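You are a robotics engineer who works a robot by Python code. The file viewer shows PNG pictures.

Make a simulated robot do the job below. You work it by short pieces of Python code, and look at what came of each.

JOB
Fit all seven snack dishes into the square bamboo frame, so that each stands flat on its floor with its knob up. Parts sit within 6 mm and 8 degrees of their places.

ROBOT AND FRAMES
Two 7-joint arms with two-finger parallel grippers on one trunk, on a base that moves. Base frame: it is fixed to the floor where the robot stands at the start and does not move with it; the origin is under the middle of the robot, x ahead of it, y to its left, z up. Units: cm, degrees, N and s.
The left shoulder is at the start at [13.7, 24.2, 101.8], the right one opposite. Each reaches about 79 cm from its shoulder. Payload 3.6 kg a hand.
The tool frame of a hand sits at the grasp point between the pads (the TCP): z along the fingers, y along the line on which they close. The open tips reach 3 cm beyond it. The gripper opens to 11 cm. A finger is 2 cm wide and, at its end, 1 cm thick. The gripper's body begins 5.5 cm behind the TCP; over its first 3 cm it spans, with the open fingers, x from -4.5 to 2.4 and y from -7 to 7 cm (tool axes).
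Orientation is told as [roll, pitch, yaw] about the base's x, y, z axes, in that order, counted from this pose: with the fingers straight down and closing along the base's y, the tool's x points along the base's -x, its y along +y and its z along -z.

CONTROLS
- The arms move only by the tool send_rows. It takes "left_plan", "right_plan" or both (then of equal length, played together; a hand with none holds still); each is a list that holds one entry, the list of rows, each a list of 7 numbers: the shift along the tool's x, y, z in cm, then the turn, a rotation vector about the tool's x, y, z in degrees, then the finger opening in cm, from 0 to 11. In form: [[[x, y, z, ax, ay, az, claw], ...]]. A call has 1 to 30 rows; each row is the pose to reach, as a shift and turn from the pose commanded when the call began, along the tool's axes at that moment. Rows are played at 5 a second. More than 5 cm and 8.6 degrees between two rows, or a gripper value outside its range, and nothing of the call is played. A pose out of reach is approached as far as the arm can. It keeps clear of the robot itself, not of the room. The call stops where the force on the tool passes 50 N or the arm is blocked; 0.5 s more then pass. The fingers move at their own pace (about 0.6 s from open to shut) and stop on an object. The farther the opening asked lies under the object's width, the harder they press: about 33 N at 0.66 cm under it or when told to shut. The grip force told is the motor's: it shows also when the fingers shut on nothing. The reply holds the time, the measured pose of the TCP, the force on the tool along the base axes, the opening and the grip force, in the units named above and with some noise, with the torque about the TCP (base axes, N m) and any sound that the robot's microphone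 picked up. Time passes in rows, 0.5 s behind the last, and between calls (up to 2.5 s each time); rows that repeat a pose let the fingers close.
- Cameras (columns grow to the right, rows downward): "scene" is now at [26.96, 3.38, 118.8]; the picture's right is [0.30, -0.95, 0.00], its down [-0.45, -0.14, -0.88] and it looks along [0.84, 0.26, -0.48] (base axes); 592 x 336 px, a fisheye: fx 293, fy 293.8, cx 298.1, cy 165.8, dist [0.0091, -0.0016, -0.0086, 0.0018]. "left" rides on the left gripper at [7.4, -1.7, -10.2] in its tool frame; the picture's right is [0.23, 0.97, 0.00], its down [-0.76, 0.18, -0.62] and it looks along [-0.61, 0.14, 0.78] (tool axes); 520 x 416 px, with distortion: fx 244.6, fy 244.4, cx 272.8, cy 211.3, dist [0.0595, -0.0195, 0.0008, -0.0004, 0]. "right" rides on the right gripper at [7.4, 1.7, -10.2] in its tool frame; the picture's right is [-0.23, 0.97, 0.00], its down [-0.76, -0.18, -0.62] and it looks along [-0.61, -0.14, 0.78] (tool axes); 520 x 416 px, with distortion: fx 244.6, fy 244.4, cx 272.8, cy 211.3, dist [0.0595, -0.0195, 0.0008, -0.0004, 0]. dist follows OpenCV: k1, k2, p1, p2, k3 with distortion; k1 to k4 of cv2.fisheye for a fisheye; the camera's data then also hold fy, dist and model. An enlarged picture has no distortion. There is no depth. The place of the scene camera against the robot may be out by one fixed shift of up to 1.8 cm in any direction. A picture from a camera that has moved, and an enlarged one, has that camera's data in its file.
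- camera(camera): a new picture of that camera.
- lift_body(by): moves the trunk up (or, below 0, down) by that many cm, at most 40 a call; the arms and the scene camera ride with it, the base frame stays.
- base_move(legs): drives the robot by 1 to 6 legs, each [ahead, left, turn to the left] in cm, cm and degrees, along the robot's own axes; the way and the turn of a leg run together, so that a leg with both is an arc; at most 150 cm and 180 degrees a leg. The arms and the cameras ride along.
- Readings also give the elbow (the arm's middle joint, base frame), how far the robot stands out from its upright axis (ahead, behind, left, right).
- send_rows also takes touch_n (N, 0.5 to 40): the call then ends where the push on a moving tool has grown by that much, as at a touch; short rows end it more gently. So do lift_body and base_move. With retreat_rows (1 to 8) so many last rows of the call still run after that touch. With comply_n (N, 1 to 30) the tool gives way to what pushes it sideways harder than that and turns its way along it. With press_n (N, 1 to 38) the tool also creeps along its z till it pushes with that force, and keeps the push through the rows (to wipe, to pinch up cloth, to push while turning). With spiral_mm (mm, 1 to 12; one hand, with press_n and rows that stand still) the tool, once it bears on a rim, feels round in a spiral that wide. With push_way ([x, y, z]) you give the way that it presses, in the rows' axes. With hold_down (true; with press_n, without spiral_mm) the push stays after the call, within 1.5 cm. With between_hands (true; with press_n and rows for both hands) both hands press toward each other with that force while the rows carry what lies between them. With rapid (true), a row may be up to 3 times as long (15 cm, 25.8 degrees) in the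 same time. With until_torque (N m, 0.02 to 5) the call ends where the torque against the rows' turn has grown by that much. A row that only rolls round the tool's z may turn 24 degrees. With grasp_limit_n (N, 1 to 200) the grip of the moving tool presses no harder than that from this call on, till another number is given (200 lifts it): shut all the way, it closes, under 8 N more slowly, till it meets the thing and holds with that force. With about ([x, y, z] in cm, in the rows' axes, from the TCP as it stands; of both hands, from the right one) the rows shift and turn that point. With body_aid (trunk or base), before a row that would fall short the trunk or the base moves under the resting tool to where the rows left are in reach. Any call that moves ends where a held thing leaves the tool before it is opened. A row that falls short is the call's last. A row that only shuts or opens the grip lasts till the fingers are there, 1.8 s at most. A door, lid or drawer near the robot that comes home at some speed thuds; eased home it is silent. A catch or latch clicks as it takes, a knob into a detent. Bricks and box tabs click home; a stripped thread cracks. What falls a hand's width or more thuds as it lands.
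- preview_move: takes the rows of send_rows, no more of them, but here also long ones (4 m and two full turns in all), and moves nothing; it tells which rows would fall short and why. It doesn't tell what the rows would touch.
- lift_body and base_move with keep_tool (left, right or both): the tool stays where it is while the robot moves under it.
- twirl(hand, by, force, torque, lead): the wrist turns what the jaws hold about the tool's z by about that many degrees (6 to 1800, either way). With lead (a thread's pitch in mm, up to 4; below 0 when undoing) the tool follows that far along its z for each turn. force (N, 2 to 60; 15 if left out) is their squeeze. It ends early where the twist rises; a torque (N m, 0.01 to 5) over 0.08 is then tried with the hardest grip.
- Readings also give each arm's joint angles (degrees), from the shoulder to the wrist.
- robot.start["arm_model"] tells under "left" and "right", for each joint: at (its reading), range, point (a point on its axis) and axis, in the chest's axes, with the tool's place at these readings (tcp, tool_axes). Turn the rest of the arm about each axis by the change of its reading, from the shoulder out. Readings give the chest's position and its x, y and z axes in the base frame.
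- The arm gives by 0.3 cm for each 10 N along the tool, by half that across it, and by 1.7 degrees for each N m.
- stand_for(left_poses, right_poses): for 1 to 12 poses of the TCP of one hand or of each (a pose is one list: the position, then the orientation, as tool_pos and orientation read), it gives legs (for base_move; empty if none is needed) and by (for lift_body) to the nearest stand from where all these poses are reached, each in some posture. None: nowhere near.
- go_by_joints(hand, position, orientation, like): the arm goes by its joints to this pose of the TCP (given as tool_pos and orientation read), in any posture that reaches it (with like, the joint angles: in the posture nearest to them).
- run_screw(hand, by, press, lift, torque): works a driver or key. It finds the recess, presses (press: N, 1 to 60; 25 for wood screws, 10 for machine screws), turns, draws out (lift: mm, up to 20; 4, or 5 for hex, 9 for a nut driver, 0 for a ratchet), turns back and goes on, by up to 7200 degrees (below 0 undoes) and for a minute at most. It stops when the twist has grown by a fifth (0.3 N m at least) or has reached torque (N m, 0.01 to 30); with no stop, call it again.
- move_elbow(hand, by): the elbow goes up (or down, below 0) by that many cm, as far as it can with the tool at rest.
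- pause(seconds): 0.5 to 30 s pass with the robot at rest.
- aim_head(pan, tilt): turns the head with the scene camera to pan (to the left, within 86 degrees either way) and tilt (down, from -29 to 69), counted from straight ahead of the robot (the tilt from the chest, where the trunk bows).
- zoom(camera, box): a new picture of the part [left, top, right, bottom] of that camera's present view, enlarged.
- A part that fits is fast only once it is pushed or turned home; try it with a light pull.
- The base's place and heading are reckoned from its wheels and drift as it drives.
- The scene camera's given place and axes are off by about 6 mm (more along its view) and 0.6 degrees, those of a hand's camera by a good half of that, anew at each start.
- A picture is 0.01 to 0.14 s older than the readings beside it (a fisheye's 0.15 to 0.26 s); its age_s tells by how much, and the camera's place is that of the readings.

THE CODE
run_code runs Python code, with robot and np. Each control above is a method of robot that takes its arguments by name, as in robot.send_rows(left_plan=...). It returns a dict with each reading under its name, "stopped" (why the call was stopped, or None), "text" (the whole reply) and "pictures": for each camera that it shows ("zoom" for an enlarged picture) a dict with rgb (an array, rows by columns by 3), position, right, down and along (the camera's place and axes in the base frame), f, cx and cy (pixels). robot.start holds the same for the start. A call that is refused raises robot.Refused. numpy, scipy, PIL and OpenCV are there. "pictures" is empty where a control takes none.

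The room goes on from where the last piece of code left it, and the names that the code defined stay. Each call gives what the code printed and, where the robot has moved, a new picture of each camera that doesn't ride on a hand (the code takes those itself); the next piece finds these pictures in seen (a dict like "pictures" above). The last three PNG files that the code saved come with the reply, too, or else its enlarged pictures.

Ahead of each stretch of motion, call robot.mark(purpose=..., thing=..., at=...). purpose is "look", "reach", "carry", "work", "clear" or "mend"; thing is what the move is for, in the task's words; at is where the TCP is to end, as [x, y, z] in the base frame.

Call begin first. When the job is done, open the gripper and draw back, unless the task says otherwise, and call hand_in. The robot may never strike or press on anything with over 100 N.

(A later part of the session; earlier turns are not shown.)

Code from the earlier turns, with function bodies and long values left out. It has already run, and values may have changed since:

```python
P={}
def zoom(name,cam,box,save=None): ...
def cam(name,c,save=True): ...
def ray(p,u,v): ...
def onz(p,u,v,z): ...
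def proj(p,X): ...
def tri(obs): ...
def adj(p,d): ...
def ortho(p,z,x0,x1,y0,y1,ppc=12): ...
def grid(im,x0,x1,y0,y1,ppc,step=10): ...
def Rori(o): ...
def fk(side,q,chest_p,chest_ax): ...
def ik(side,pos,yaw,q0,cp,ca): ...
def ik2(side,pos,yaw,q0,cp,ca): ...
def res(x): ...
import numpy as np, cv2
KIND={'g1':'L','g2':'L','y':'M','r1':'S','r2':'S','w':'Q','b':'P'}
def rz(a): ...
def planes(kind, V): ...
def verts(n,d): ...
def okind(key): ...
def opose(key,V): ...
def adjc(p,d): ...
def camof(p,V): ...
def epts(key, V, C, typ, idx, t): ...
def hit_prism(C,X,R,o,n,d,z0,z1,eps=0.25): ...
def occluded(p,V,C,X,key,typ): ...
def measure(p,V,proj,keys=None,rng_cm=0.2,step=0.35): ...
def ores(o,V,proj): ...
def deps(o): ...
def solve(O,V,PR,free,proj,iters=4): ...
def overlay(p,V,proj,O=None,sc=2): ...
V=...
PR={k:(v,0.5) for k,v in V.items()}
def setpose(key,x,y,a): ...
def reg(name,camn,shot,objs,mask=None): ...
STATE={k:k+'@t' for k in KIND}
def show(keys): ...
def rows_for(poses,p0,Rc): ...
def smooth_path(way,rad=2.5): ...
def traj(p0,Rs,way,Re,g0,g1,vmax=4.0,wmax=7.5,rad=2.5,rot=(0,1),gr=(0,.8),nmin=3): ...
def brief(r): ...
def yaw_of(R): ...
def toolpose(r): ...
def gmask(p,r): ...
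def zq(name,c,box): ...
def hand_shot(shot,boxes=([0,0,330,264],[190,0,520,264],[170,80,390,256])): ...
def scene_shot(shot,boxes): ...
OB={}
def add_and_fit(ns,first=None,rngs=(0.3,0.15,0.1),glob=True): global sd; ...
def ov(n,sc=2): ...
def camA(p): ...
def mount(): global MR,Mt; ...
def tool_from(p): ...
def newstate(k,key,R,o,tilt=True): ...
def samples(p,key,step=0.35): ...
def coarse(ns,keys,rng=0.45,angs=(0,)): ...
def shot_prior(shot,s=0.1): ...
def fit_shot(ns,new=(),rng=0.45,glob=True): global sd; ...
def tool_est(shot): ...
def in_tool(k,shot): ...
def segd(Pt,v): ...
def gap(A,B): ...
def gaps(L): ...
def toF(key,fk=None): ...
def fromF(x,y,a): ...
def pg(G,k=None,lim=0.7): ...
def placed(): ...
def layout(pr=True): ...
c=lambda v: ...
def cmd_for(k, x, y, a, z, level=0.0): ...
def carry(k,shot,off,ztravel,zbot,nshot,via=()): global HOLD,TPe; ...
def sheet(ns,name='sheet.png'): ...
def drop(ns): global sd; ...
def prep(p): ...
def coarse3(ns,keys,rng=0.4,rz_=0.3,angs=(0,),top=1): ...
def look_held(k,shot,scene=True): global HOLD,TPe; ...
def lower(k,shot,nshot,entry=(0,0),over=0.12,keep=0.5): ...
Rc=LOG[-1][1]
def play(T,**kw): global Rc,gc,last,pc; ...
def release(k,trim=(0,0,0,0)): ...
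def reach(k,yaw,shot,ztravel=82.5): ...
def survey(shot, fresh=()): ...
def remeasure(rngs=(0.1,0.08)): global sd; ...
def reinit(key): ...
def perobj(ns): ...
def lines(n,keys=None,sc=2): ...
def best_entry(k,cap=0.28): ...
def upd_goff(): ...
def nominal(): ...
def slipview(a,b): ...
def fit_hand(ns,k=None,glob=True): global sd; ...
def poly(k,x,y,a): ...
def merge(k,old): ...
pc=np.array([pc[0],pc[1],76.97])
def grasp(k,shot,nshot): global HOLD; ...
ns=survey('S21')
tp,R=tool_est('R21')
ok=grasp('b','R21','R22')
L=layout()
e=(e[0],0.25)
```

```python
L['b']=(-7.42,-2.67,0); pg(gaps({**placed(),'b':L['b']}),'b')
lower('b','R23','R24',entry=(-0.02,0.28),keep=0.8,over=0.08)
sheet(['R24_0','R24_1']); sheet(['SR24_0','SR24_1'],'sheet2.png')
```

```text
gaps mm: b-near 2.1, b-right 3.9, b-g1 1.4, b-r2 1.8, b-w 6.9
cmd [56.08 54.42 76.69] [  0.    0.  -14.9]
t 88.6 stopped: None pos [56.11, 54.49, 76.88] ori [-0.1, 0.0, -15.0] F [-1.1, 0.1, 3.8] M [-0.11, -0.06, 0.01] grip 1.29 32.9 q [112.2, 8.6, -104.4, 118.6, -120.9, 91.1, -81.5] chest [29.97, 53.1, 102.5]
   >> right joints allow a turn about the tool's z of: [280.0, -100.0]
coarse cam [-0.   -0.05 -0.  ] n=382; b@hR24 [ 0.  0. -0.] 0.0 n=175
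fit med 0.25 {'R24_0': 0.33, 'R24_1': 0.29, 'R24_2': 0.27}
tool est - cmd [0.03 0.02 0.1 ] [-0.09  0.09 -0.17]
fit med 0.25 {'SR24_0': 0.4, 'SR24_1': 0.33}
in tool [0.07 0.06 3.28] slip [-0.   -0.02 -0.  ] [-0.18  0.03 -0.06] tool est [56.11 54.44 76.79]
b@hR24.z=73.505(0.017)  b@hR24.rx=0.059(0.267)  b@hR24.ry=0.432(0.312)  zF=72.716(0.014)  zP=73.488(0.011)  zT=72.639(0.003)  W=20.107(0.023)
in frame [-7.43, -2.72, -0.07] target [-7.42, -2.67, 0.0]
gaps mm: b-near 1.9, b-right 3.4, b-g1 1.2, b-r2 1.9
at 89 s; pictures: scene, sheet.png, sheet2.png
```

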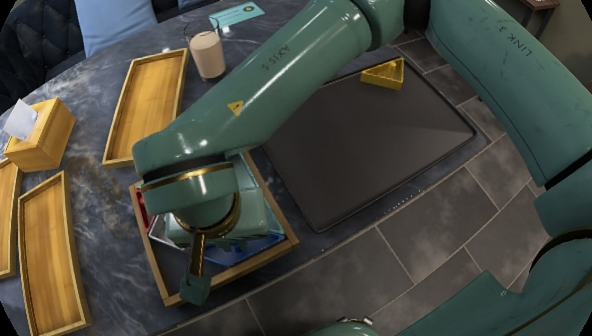

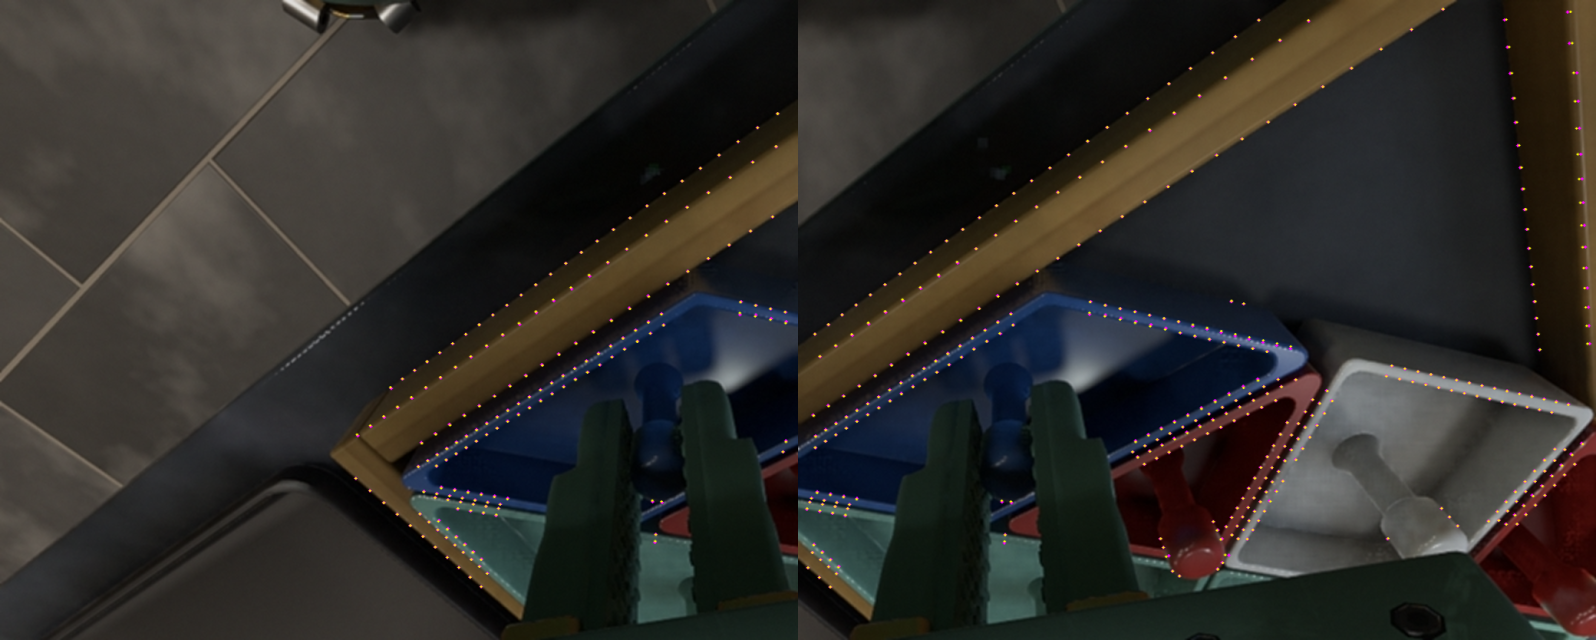

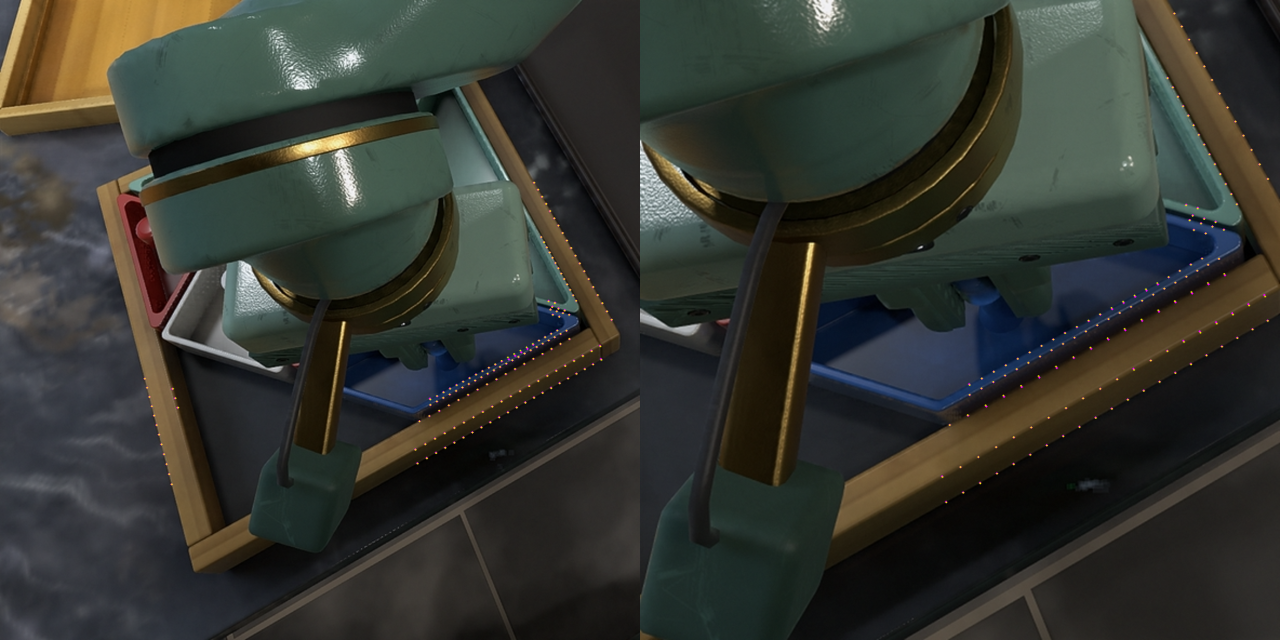

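```python
release('b')
upd_goff()
reach('y',-25,'R25')
ns=survey('S25'); sheet([ns[2],ns[3],ns[4]]); sheet(['R25_0','R25_1'],'sheet2.png'); perobj(['R25_0','R25_1','R25_2']); perobj(ns)
tp,R=tool_est('R25'); print('knob in tool',(R.T@(opose('y@t',V)[1]-tp)).round(2))
```

```text
cmd [56.08 54.42 76.69] [  0.    0.  -14.9]
t 89.7 stopped: None pos [56.13, 54.47, 76.9] ori [0.0, 0.2, -14.9] F [-0.2, -0.1, 1.5] M [0.01, -0.03, -0.01] grip 3.19 0.1 q [112.2, 8.8, -104.3, 118.7, -120.8, 91.0, -81.6] chest [30.01, 53.09, 102.49]
   >> right_mean force: [0.33, -0.02, 0.05]
   >> right joints allow a turn about the tool's z of: [280.0, -100.0]
GOFF [0.   0.05 3.4 ]
21 every row is in reach
cmd [78.52 11.22 79.34] [  0.   0. -25.]
t 94.1 stopped: None pos [78.53, 11.22, 79.33] ori [0.1, -0.1, -24.9] F [0.0, -0.5, -1.0] M [0.0, 0.02, 0.02] grip 3.49 0.0 q [121.2, 57.2, -115.3, 79.5, -107.6, 90.9, -161.9] chest [30.0, 53.07, 102.49]
   >> right joints allow a turn about the tool's z of: [340.0, -10.0]
coarse cam [ 0.1   0.05 -0.05] n=194
fit med 0.25 {'R25_0': 0.2, 'R25_1': 0.18, 'R25_2': 0.25}
tool est - cmd [ 0.07  0.04 -0.  ] [ 0.25 -0.05  0.11]
fit med 0.25 {'S25_0': 0.2, 'S25_1': 0.2, 'S25_2': 0.21, 'S25_3': 0.3, 'S25_4': 0.29}
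fit med 0.25 {'S25_0': 0.2, 'S25_1': 0.2, 'S25_2': 0.21, 'S25_3': 0.3, 'S25_4': 0.29}
{'g1': [0.15, -0.07, -0.06], 'g2': [0.09, -0.06, -0.13], 'r1': [0.12, 0.14, -0.01], 'r2': [0.12, -0.15, -360.19], 'w': [0.15, -0.09, 0.04], 'b': [0.1, -0.2, 0.02]}
gaps mm: g1-far 4.3, g1-right 0.6, g2-far 0.3, g2-left 6.5, g2-right 5.0, g2-g1 1.3, r1-far 4.2, r1-left -0.1, r1-g2 2.8, r2-g1 1.3, r2-g2 3.9, w-left 3.4, w-g1 4.0, w-g2 1.0, w-r1 2.9, w-r2 2.0, b-near 2.3, b-right 3.5, b-g1 1.0, b-r2 1.6, b-w 7.0
zP=73.491(0.011)  zF=72.719(0.014)  zT=72.639(0.003)  W=20.107(0.022)  dF=1.783(0.011)  h=2.537(0.008)
{'y@t': (0.21, 379)}
{'g1@p': (0.21, 352), 'g2@p': (0.2, 341), 'r1@p': (0.21, 150), 'r2@p': (0.42, 277), 'w@p': (0.32, 209), 'b@p': (0.15, 210), 'F': (0.16, 335), 'y@t': (0.29, 173)}
knob in tool [ 0.05 -0.06  6.7 ]
at 94 s; pictures: scene, sheet.png, sheet2.png
```

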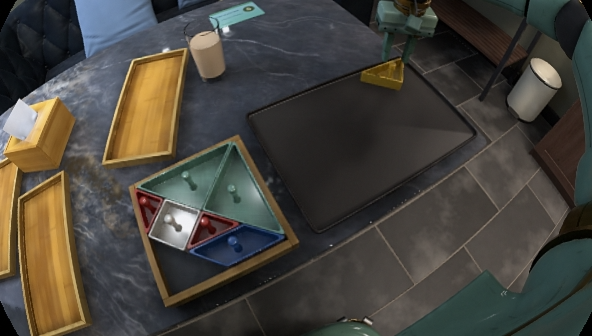

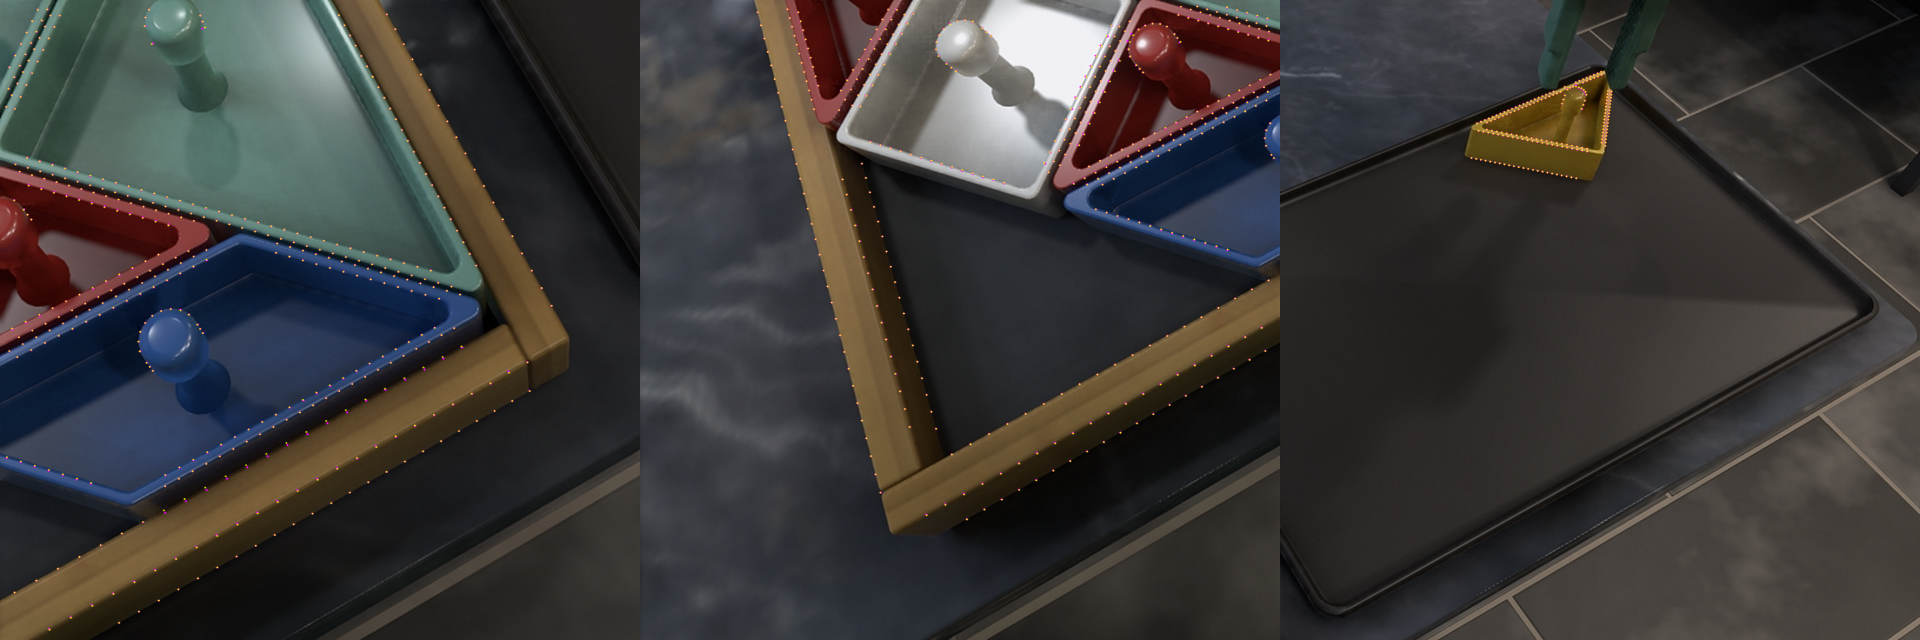

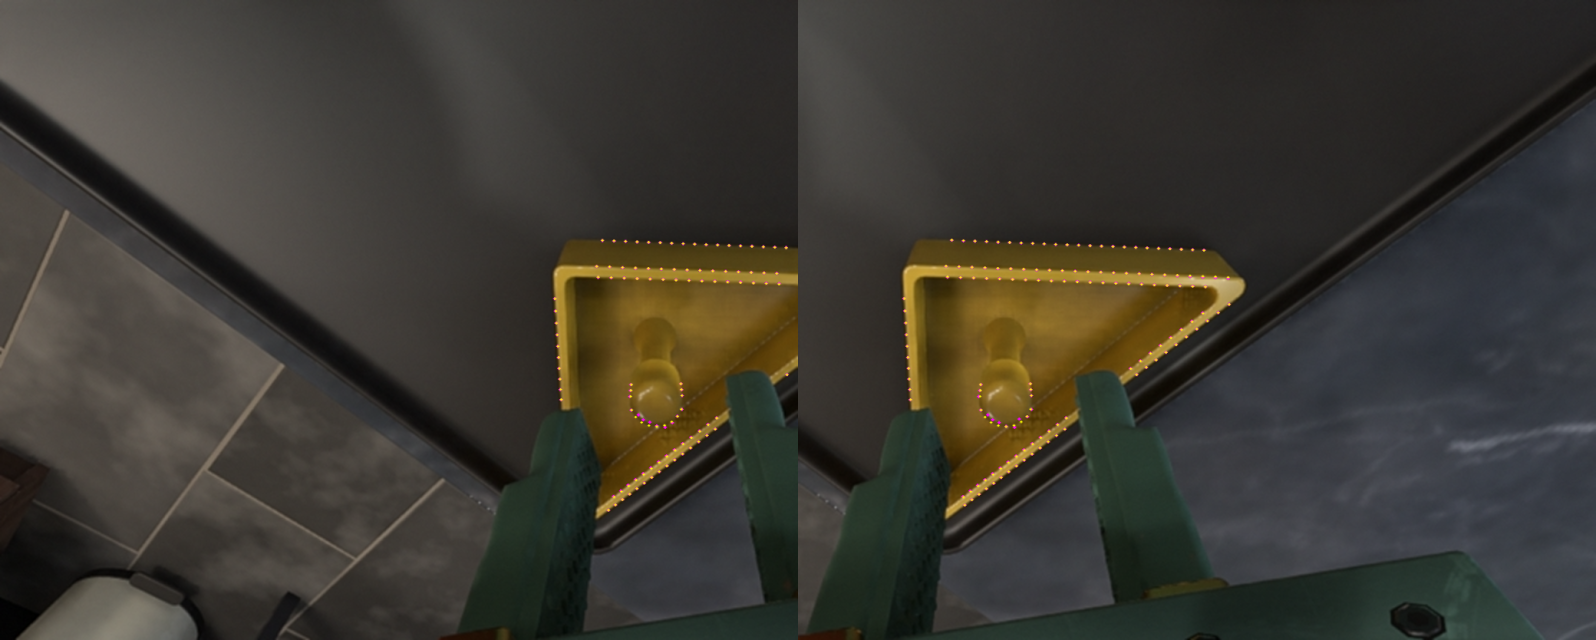

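```python
ok=grasp('y','R25','R26')
L=layout(); e=best_entry('y')
if ok:
    carry('y','R26',e,84.0,V['zP']+0.7,'R27')
    sheet(['R27_0','R27_1']); sheet(['SR27_0','SR27_1'],'sheet2.png')
```

```text
shift [-0.04 -0.04 -3.33]
cmd [78.48 11.18 76.01] [  0.   0. -25.]
t 96.5 stopped: None pos [78.5, 11.29, 75.95] ori [0.0, 0.0, -24.9] F [0.0, 0.0, -0.2] M [-0.03, -0.01, -0.01] grip 1.3 33.2 q [116.5, 56.6, -114.7, 78.3, -107.1, 86.4, -160.2] chest [30.0, 53.08, 102.49]
   >> right_mean force: [0.2, 0.2, 0.83]
   >> right joints allow a turn about the tool's z of: [340.0, -10.0]
coarse cam [-0. -0. -0.] n=0; y@hR26 [-0.05 -0.05 -0.  ] -0.8 n=161
fit med 0.25 {'R26_0': 0.14, 'R26_1': 0.1, 'R26_2': 0.22}
tool est - cmd [ 0.04  0.05 -0.01] [0.16 0.03 0.04]
in tool [-0.01  0.04  3.36] slip [ 0.01 -0.05 -0.01] [-0.03 -0.09  0.27] tool est [78.51 11.23 76.  ]
y@hR26.z=72.639(0.019)  y@hR26.rx=0.154(0.323)  y@hR26.ry=-0.134(0.312)  zF=72.719(0.014)  zP=73.491(0.011)  zT=72.639(0.003)  W=20.107(0.022)
{'g1': [0.15, -0.07, -0.06], 'g2': [0.09, -0.06, -0.13], 'r1': [0.12, 0.14, -0.01], 'r2': [0.12, -0.15, -360.19], 'w': [0.15, -0.09, 0.04], 'b': [0.1, -0.2, 0.02], 'y': [0.08, -0.08, 0.0]}
gaps mm: g1-far 4.3, g1-right 0.6, g2-far 0.3, g2-left 6.5, g2-right 5.0, g2-g1 1.3, r1-far 4.2, r1-left -0.1, r1-g2 2.8, r2-g1 1.3, r2-g2 3.9, w-left 3.4, w-g1 4.0, w-g2 1.0, w-r1 2.9, w-r2 2.0, b-near 2.3, b-right 3.5, b-g1 1.0, b-r2 1.6, b-w 7.0, y-near 2.1, y-left 2.1, y-r2 6.4, y-w 2.0, y-b 2.5
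entry (np.float64(0.0), np.float64(0.0)) min gap mm 2.0
30 every row is in reach
cmd [55.61 64.16 80.1 ] [  0.    0.  -69.9]
t 103.0 stopped: None pos [55.59, 64.12, 79.99] ori [0.1, 0.1, -69.8] F [0.2, -0.2, -0.6] M [0.03, -0.01, -0.03] grip 1.3 33.6 q [111.5, -7.7, -97.0, 101.4, -119.3, 98.8, -31.0] chest [30.0, 53.1, 102.5]
   >> right joints allow a turn about the tool's z of: [230.0, -140.0]
coarse cam [ 0.1 -0.  -0.1] n=373; y@hR27 [ 0.  0. -0.] 0.0 n=160
fit med 0.25 {'R27_0': 0.26, 'R27_1': 0.32, 'R27_2': 0.21}
tool est - cmd [ 0.03 -0.   -0.1 ] [-0.    0.21 -0.01]
fit med 0.25 {'SR27_0': 0.28, 'SR27_1': 0.36}
in tool [0.01 0.04 3.35] slip [ 0.03 -0.   -0.01] [0.3  0.28 0.31] tool est [55.64 64.16 79.99]
y@hR27.z=76.635(0.016)  y@hR27.rx=0.254(0.245)  y@hR27.ry=0.324(0.284)  zF=72.715(0.013)  zP=73.493(0.010)  zT=72.639(0.003)  W=20.108(0.019)
in frame [-7.01, 6.96, -45.38] target [-6.99, 6.99, -45.0]
gaps mm: y-near 1.5, y-left 2.2, y-r2 6.4, y-w 1.5, y-b 2.5
at 103 s; pictures: scene, sheet.png, sheet2.png
```

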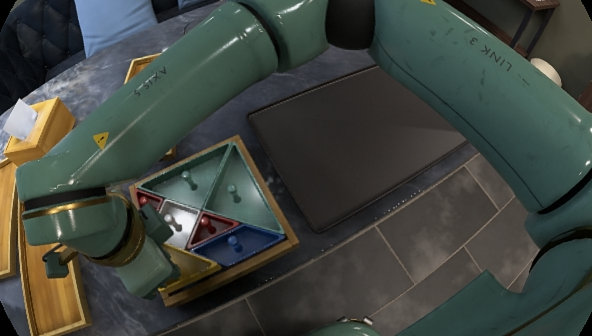

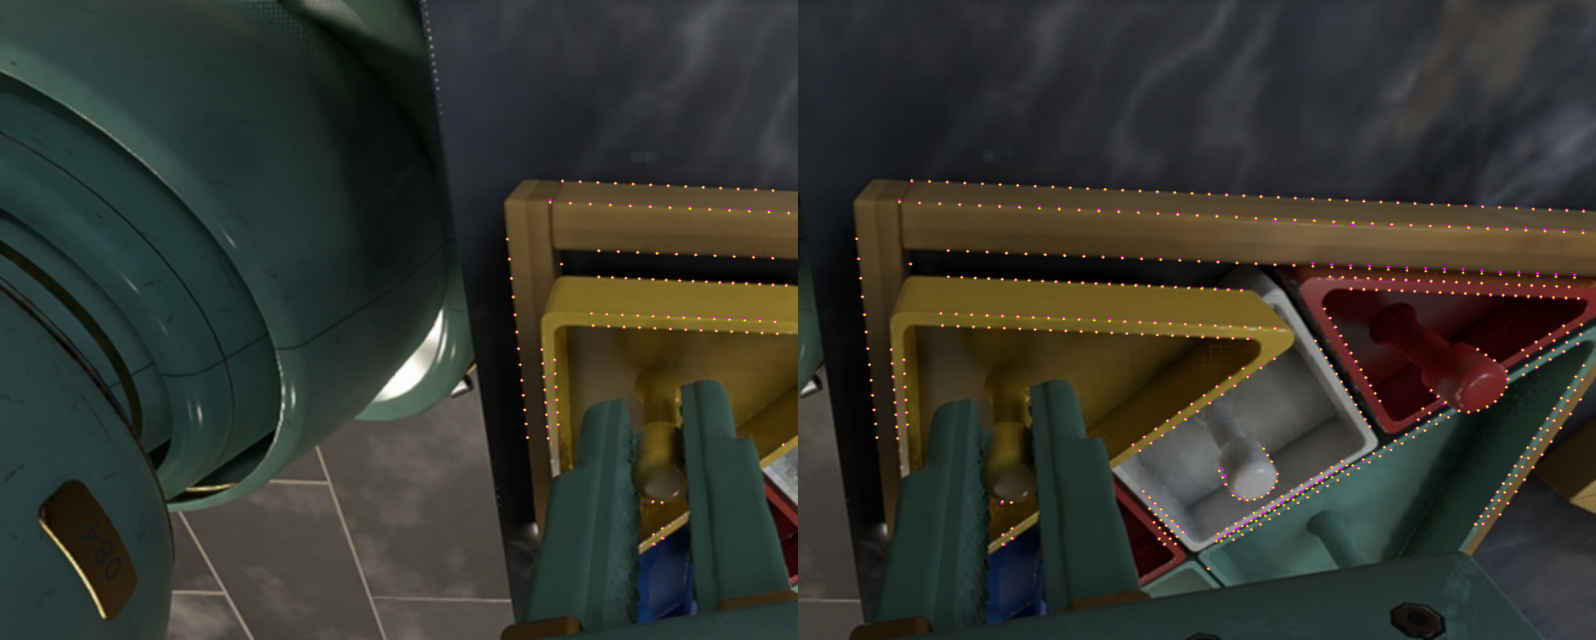

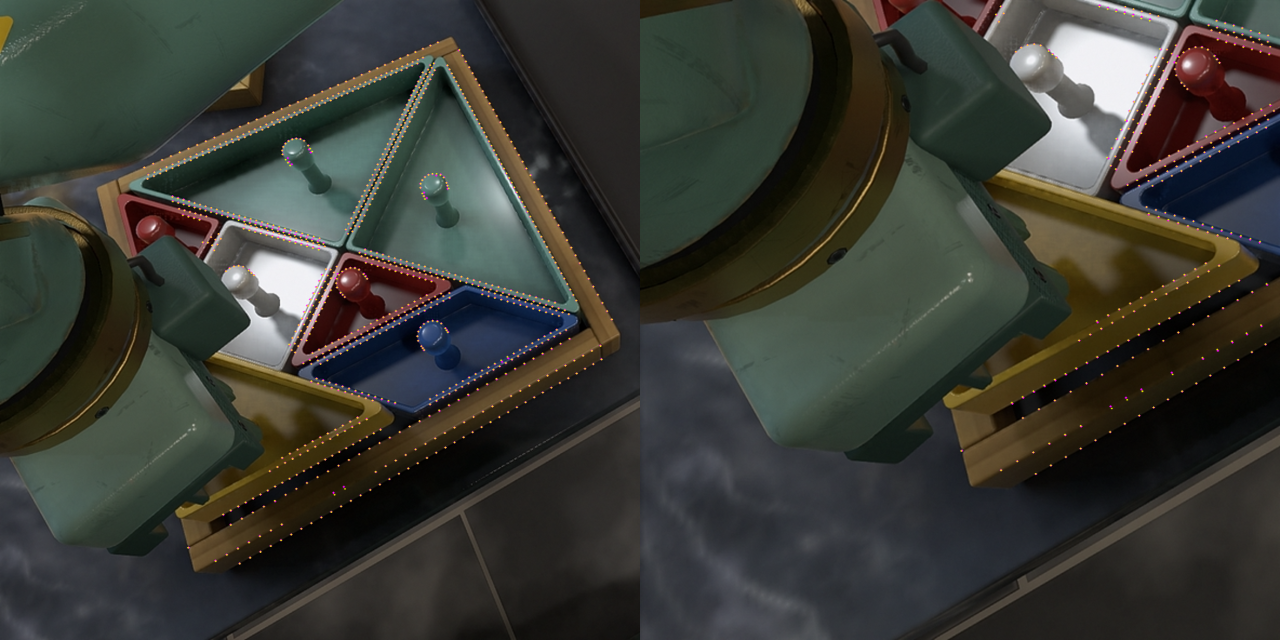

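```python
L=layout(False); L['y']=(L['y'][0],L['y'][1]-0.01,-45.15)
lower('y','R27','R28',entry=(0,0),keep=0.8,over=0.1)
sheet(['R28_0','R28_1']); sheet(['SR28_0','SR28_1'],'sheet2.png')
```

```text
cmd [55.63 64.18 76.86] [  0.    0.  -69.7]
t 105.4 stopped: None pos [55.74, 64.18, 76.96] ori [0.1, 0.1, -69.8] F [-0.1, 0.6, -0.4] M [-0.05, 0.03, -0.02] grip 1.3 33.1 q [108.3, -8.0, -100.3, 100.6, -121.7, 95.9, -29.7] chest [29.99, 53.1, 102.51]
   >> right joints allow a turn about the tool's z of: [230.0, -150.0]
coarse cam [-0. -0. -0.] n=306; y@hR28 [ 0.  0. -0.] 0.0 n=125
fit med 0.25 {'R28_0': 0.29, 'R28_1': 0.33, 'R28_2': 0.25}
tool est - cmd [ 0.01 -0.03  0.01] [ 0.01  0.24 -0.26]
fit med 0.26 {'SR28_0': 0.28, 'SR28_1': 0.29}
in tool [0.02 0.05 3.33] slip [ 0.01  0.02 -0.02] [ 0.17 -0.09 -0.01] tool est [55.64 64.16 76.86]
y@hR28.z=73.530(0.016)  y@hR28.rx=0.162(0.323)  y@hR28.ry=0.527(0.318)  zF=72.703(0.012)  zP=73.490(0.010)  zT=72.639(0.003)  W=20.117(0.018)
in frame [-6.99, 6.97, -45.41] target [-6.99, 6.98, -45.15]
gaps mm: y-near 1.7, y-left 2.2, y-r2 6.4, y-w 1.5, y-b 2.5
at 105 s; pictures: scene, sheet.png, sheet2.png
```

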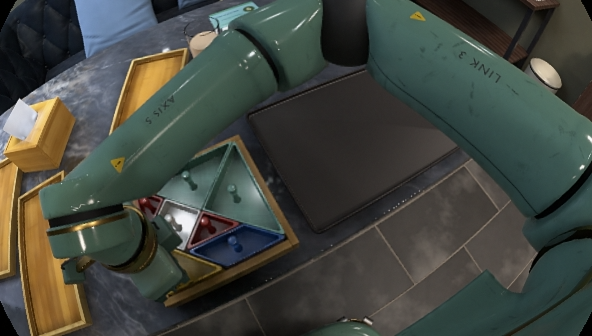

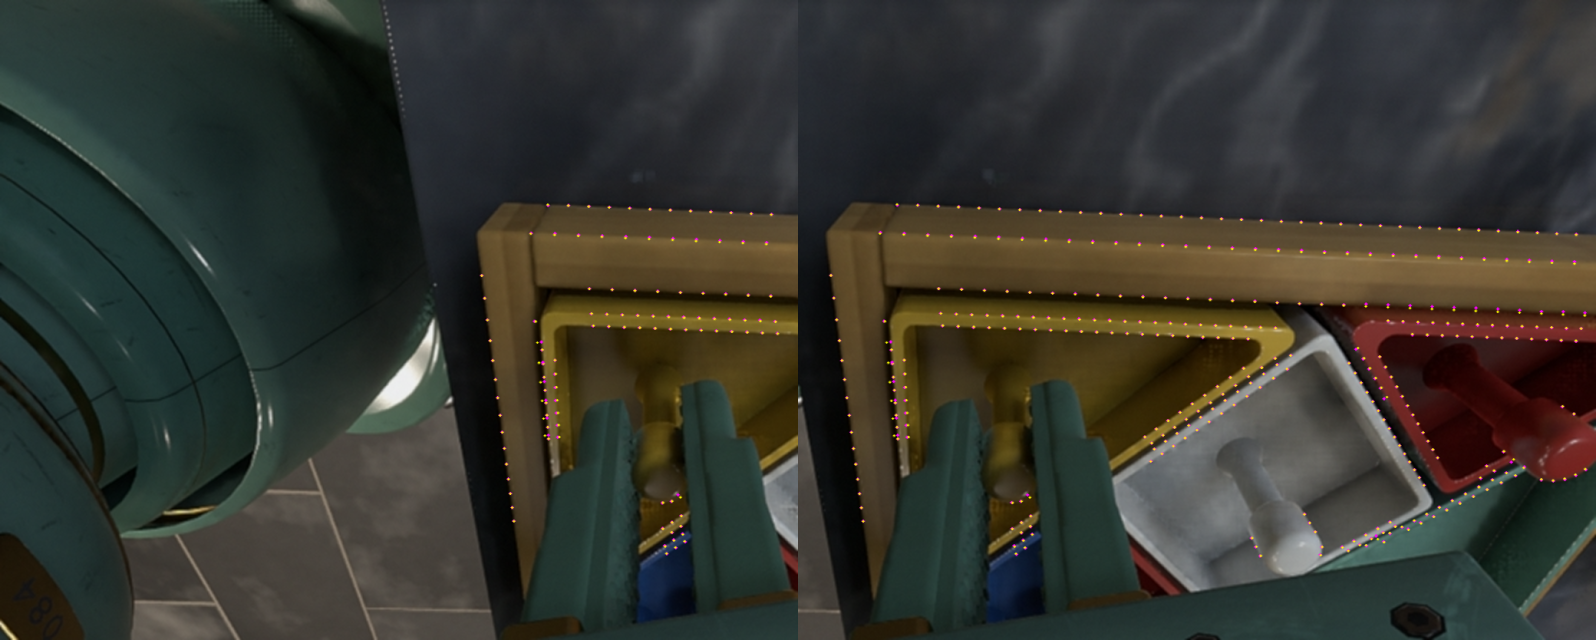

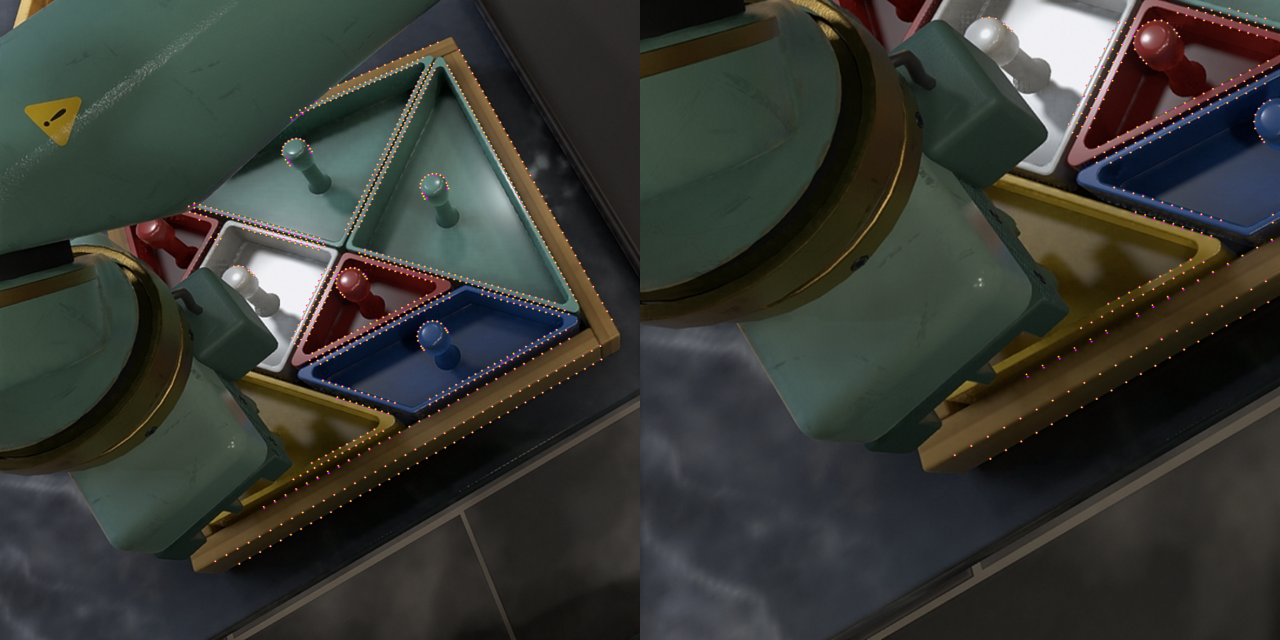

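```python
release('y')
end=np.array([67.,52,97])
T=traj(pc,Rc,[[pc[0],pc[1],84],end],Rc,gc,9,vmax=3.6,rad=4,gr=(.3,.9))
pv=robot.preview_move(right_plan=[rows_for(T,pc,Rc)])['text']; print(pv)
if 'every row is in reach' in pv:
    robot.mark(purpose='clear',thing='bamboo frame with the seven dishes',at=end.tolist())
    play(T)
    ns=survey('S29',fresh=['F','g1','g2','r1','r2','w','b'])
    n2=hand_shot('R29',([0,0,330,264],[190,0,520,264]))
    for k in KIND:
        for a in('z','rx','ry'): V[STATE[k]+'.'+a]=0.; PR[STATE[k]+'.'+a]=(0,1 if a=='z' else 5)
    fr=[STATE[k]+'.'+a for k in KIND for a in('x','y','a','z','rx','ry')]
    sd,_=solve(sum([OB[n] for n in ns],[]),V,PR,fr,proj,3)
    N=nominal()
    for k in KIND:
        d=np.array(toF(STATE[k]))-N[k]; print(k,'off mm %.1f'%(10*np.hypot(*d[:2])),'yaw %.1f'%((d[2]+180)%360-180),'dz mm %.1f'%(10*V[STATE[k]+'.z']),'tilt %.1f %.1f'%(V[STATE[k]+'.rx'],V[STATE[k]+'.ry']))
    show(['F.x','F.y','F.a']+[STATE['F']+'.'+a for a in 'xya'])
    zoom('final','scene',[120,128,306,314])
```

```text
cmd [55.63 64.18 76.86] [  0.    0.  -69.7]
t 106.0 stopped: None pos [55.74, 64.23, 76.92] ori [0.1, 0.1, -69.8] F [1.7, 0.5, 0.0] M [0.01, -0.04, 0.01] grip 3.19 0.1 q [108.3, -8.1, -100.3, 100.5, -121.7, 95.9, -29.7] chest [30.01, 53.1, 102.5]
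   >> right_mean force: [0.23, 0.27, 0.2]
   >> right joints allow a turn about the tool's z of: [230.0, -150.0]
every row is in reach
cmd [67. 52. 97.] [  0.    0.  -69.7]
t 108.6 stopped: None pos [67.0, 52.18, 97.09] ori [-0.2, -0.2, -69.7] F [0.7, 0.2, -0.2] M [0.02, -0.02, -0.03] grip 8.98 0.1 q [131.4, 14.9, -90.6, 96.5, -105.1, 113.4, -65.0] chest [29.88, 53.25, 102.56]
   >> right joints allow a turn about the tool's z of: [260.0, -100.0]
Traceback (most recent call last):
  File "code47", line 9, in <module>
    ns=survey('S29',fresh=['F','g1','g2','r1','r2','w','b'])
  File "code25", line 36, in survey
    ns=scene_shot(shot,FB+[[300,60,480,220]]); add_and_fit(ns,first=[v for v in STATE.values() if '@p' in v]+['s'+shot],rngs=(0.15,0.1,0.08)); add_and_fit(ns,rngs=(0.08,))
                                               ~~~~~~~~~~~^^^^^^^^^^^^^^^^^^^^^^^^^^^^^^^^^^^^^^^^^^^^^^^^^^^^^^^^^^^^^^^^^^^^^^^^^^^^^^^^^^^
  File "code16", line 36, in add_and_fit
    sd,med=solve(sum([OB[n] for n in ns],[]),V,PR,fr,proj,3)
           ~~~~~^^^^^^^^^^^^^^^^^^^^^^^^^^^^^^^^^^^^^^^^^^^^
ValueError: need at least one array to concatenate
at 109 s; pictures: scene, 270_zoom.png, 271_zoom.png, 272_zoom.png
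```

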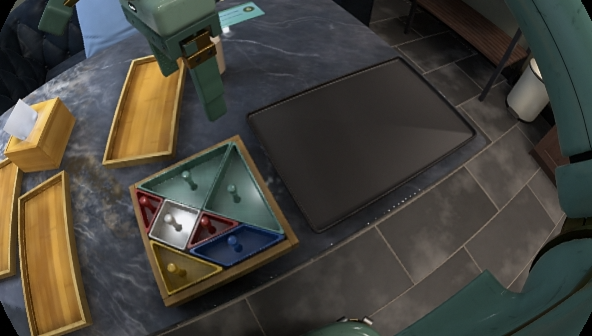

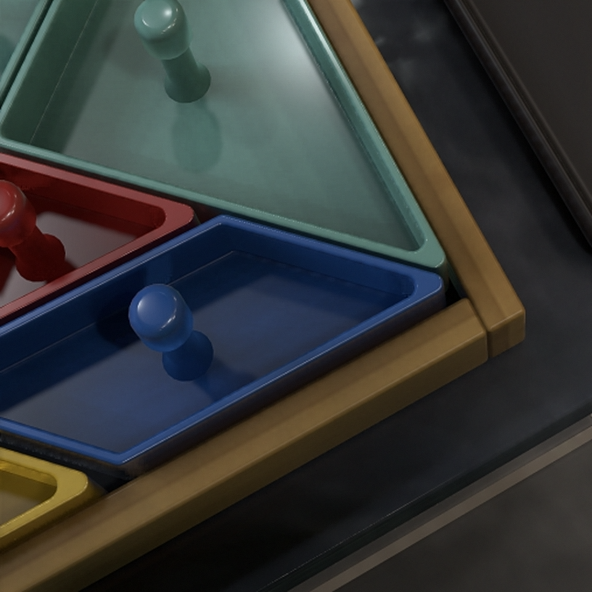

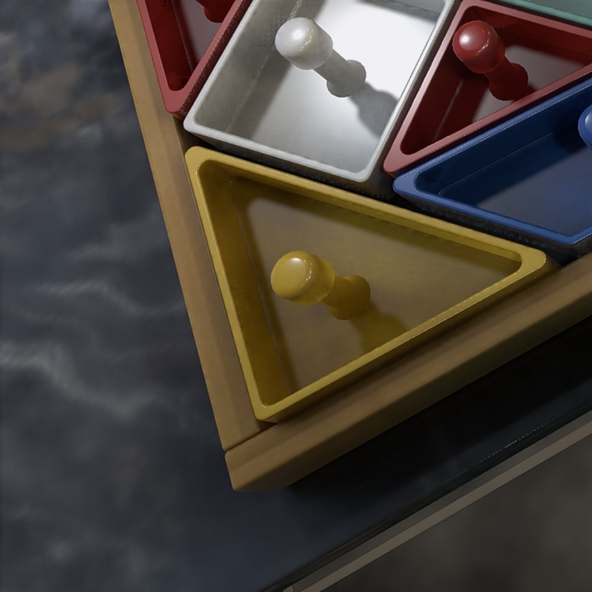

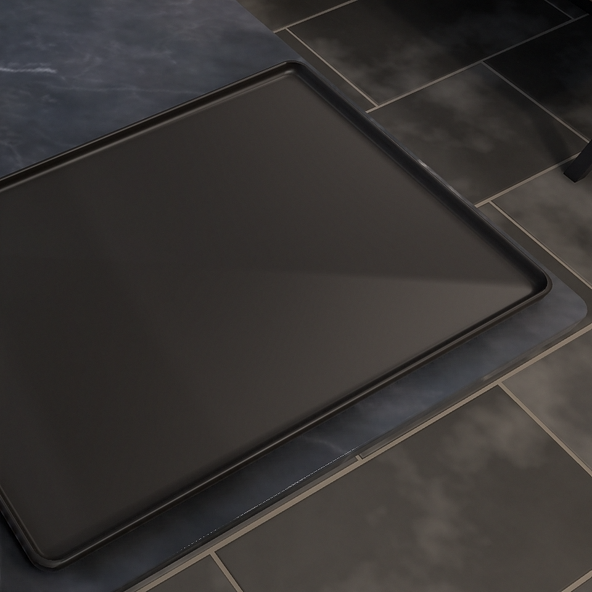

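```python
ns=['S29_%d'%i for i in range(4)]
print([round(float((P[n]['mask']>0).mean()),2) for n in ns])
for n in ns: P[n]['mask']=None
add_and_fit(ns,first=[v for v in STATE.values() if '@p' in v]+['sS29'],rngs=(0.15,0.1,0.08))
for k in KIND:
    for a in('z','rx','ry'): V[STATE[k]+'.'+a]=0.; PR[STATE[k]+'.'+a]=(0,1 if a=='z' else 5)
N=nominal(); D={k:np.array(toF(STATE[k]))-N[k] for k in KIND}; pg(gaps(placed()),lim=.3)
fr=[STATE[k]+'.'+a for k in KIND for a in('z','rx','ry')]
sd,_=solve(sum([OB[n] for n in ns],[]),V,PR,fr,proj,3)
for k,d in D.items(): print(k,'off mm %.1f'%(10*np.hypot(*d[:2])),'yaw %.1f'%((d[2]+180)%360-180),'dz mm %.1f'%(10*V[STATE[k]+'.z']),'tilt %.1f %.1f'%(V[STATE[k]+'.rx'],V[STATE[k]+'.ry']))
show(['F.x','F.y','F.a']+[STATE['F']+'.'+a for a in 'xya'])
zoom('final','scene',[120,128,306,314]); cam('finalR','right')
```

```text
[1.0, 1.0, 1.0, 1.0]
fit med 0.26 {'S29_0': 0.23, 'S29_1': 0.18, 'S29_2': 0.23, 'S29_3': 0.34}
gaps mm: g1-right 0.6, g2-far 0.4, g2-g1 1.2, y-near 0.8, y-left 1.9, r1-left -0.0, r1-g2 2.8, r2-g1 1.3, w-g2 0.9, w-r1 2.9, w-r2 2.0, b-near 2.5, b-g1 1.0, b-r2 1.6
g1 off mm 1.7 yaw -0.0 dz mm 0.0 tilt 0.0 -0.0
g2 off mm 1.1 yaw -0.2 dz mm -0.0 tilt -0.0 -0.1
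y off mm 0.8 yaw 0.1 dz mm -0.0 tilt -0.2 0.1
r1 off mm 1.8 yaw -0.0 dz mm -0.0 tilt 0.2 0.0
r2 off mm 2.0 yaw -0.2 dz mm -0.1 tilt -0.1 0.4
w off mm 1.8 yaw 0.0 dz mm 0.0 tilt -0.0 0.1
b off mm 2.4 yaw 0.0 dz mm 0.0 tilt 0.0 0.0
F.x=63.223(0.000)  F.y=57.836(0.000)  F.a=4.711(0.000)  FS29.x=63.246(0.000)  FS29.y=57.866(0.000)  FS29.a=4.693(0.000)
at 109 s; pictures: final.png, finalR.png
```

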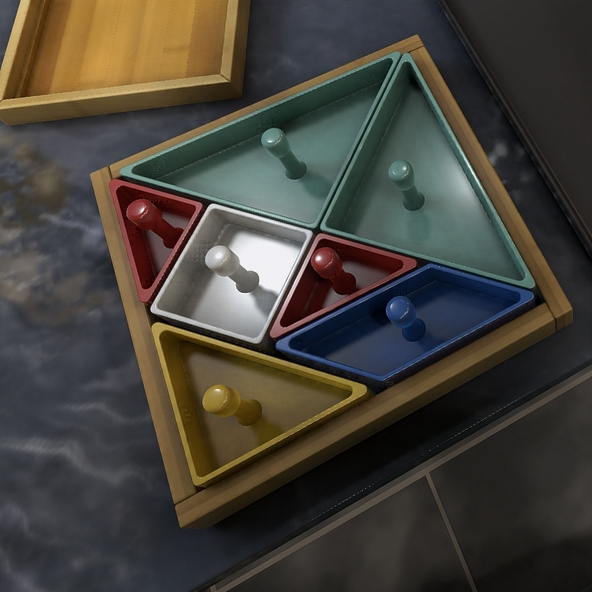

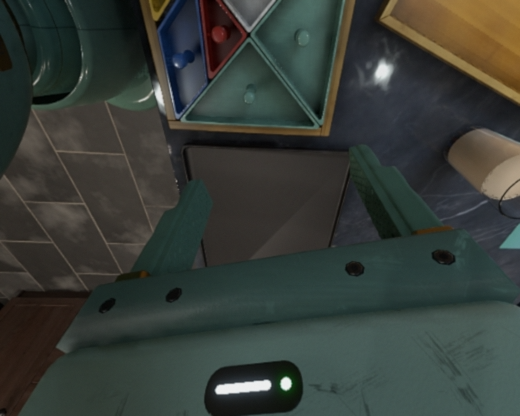

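Request:
hand_in()

```text
Handed in.
```

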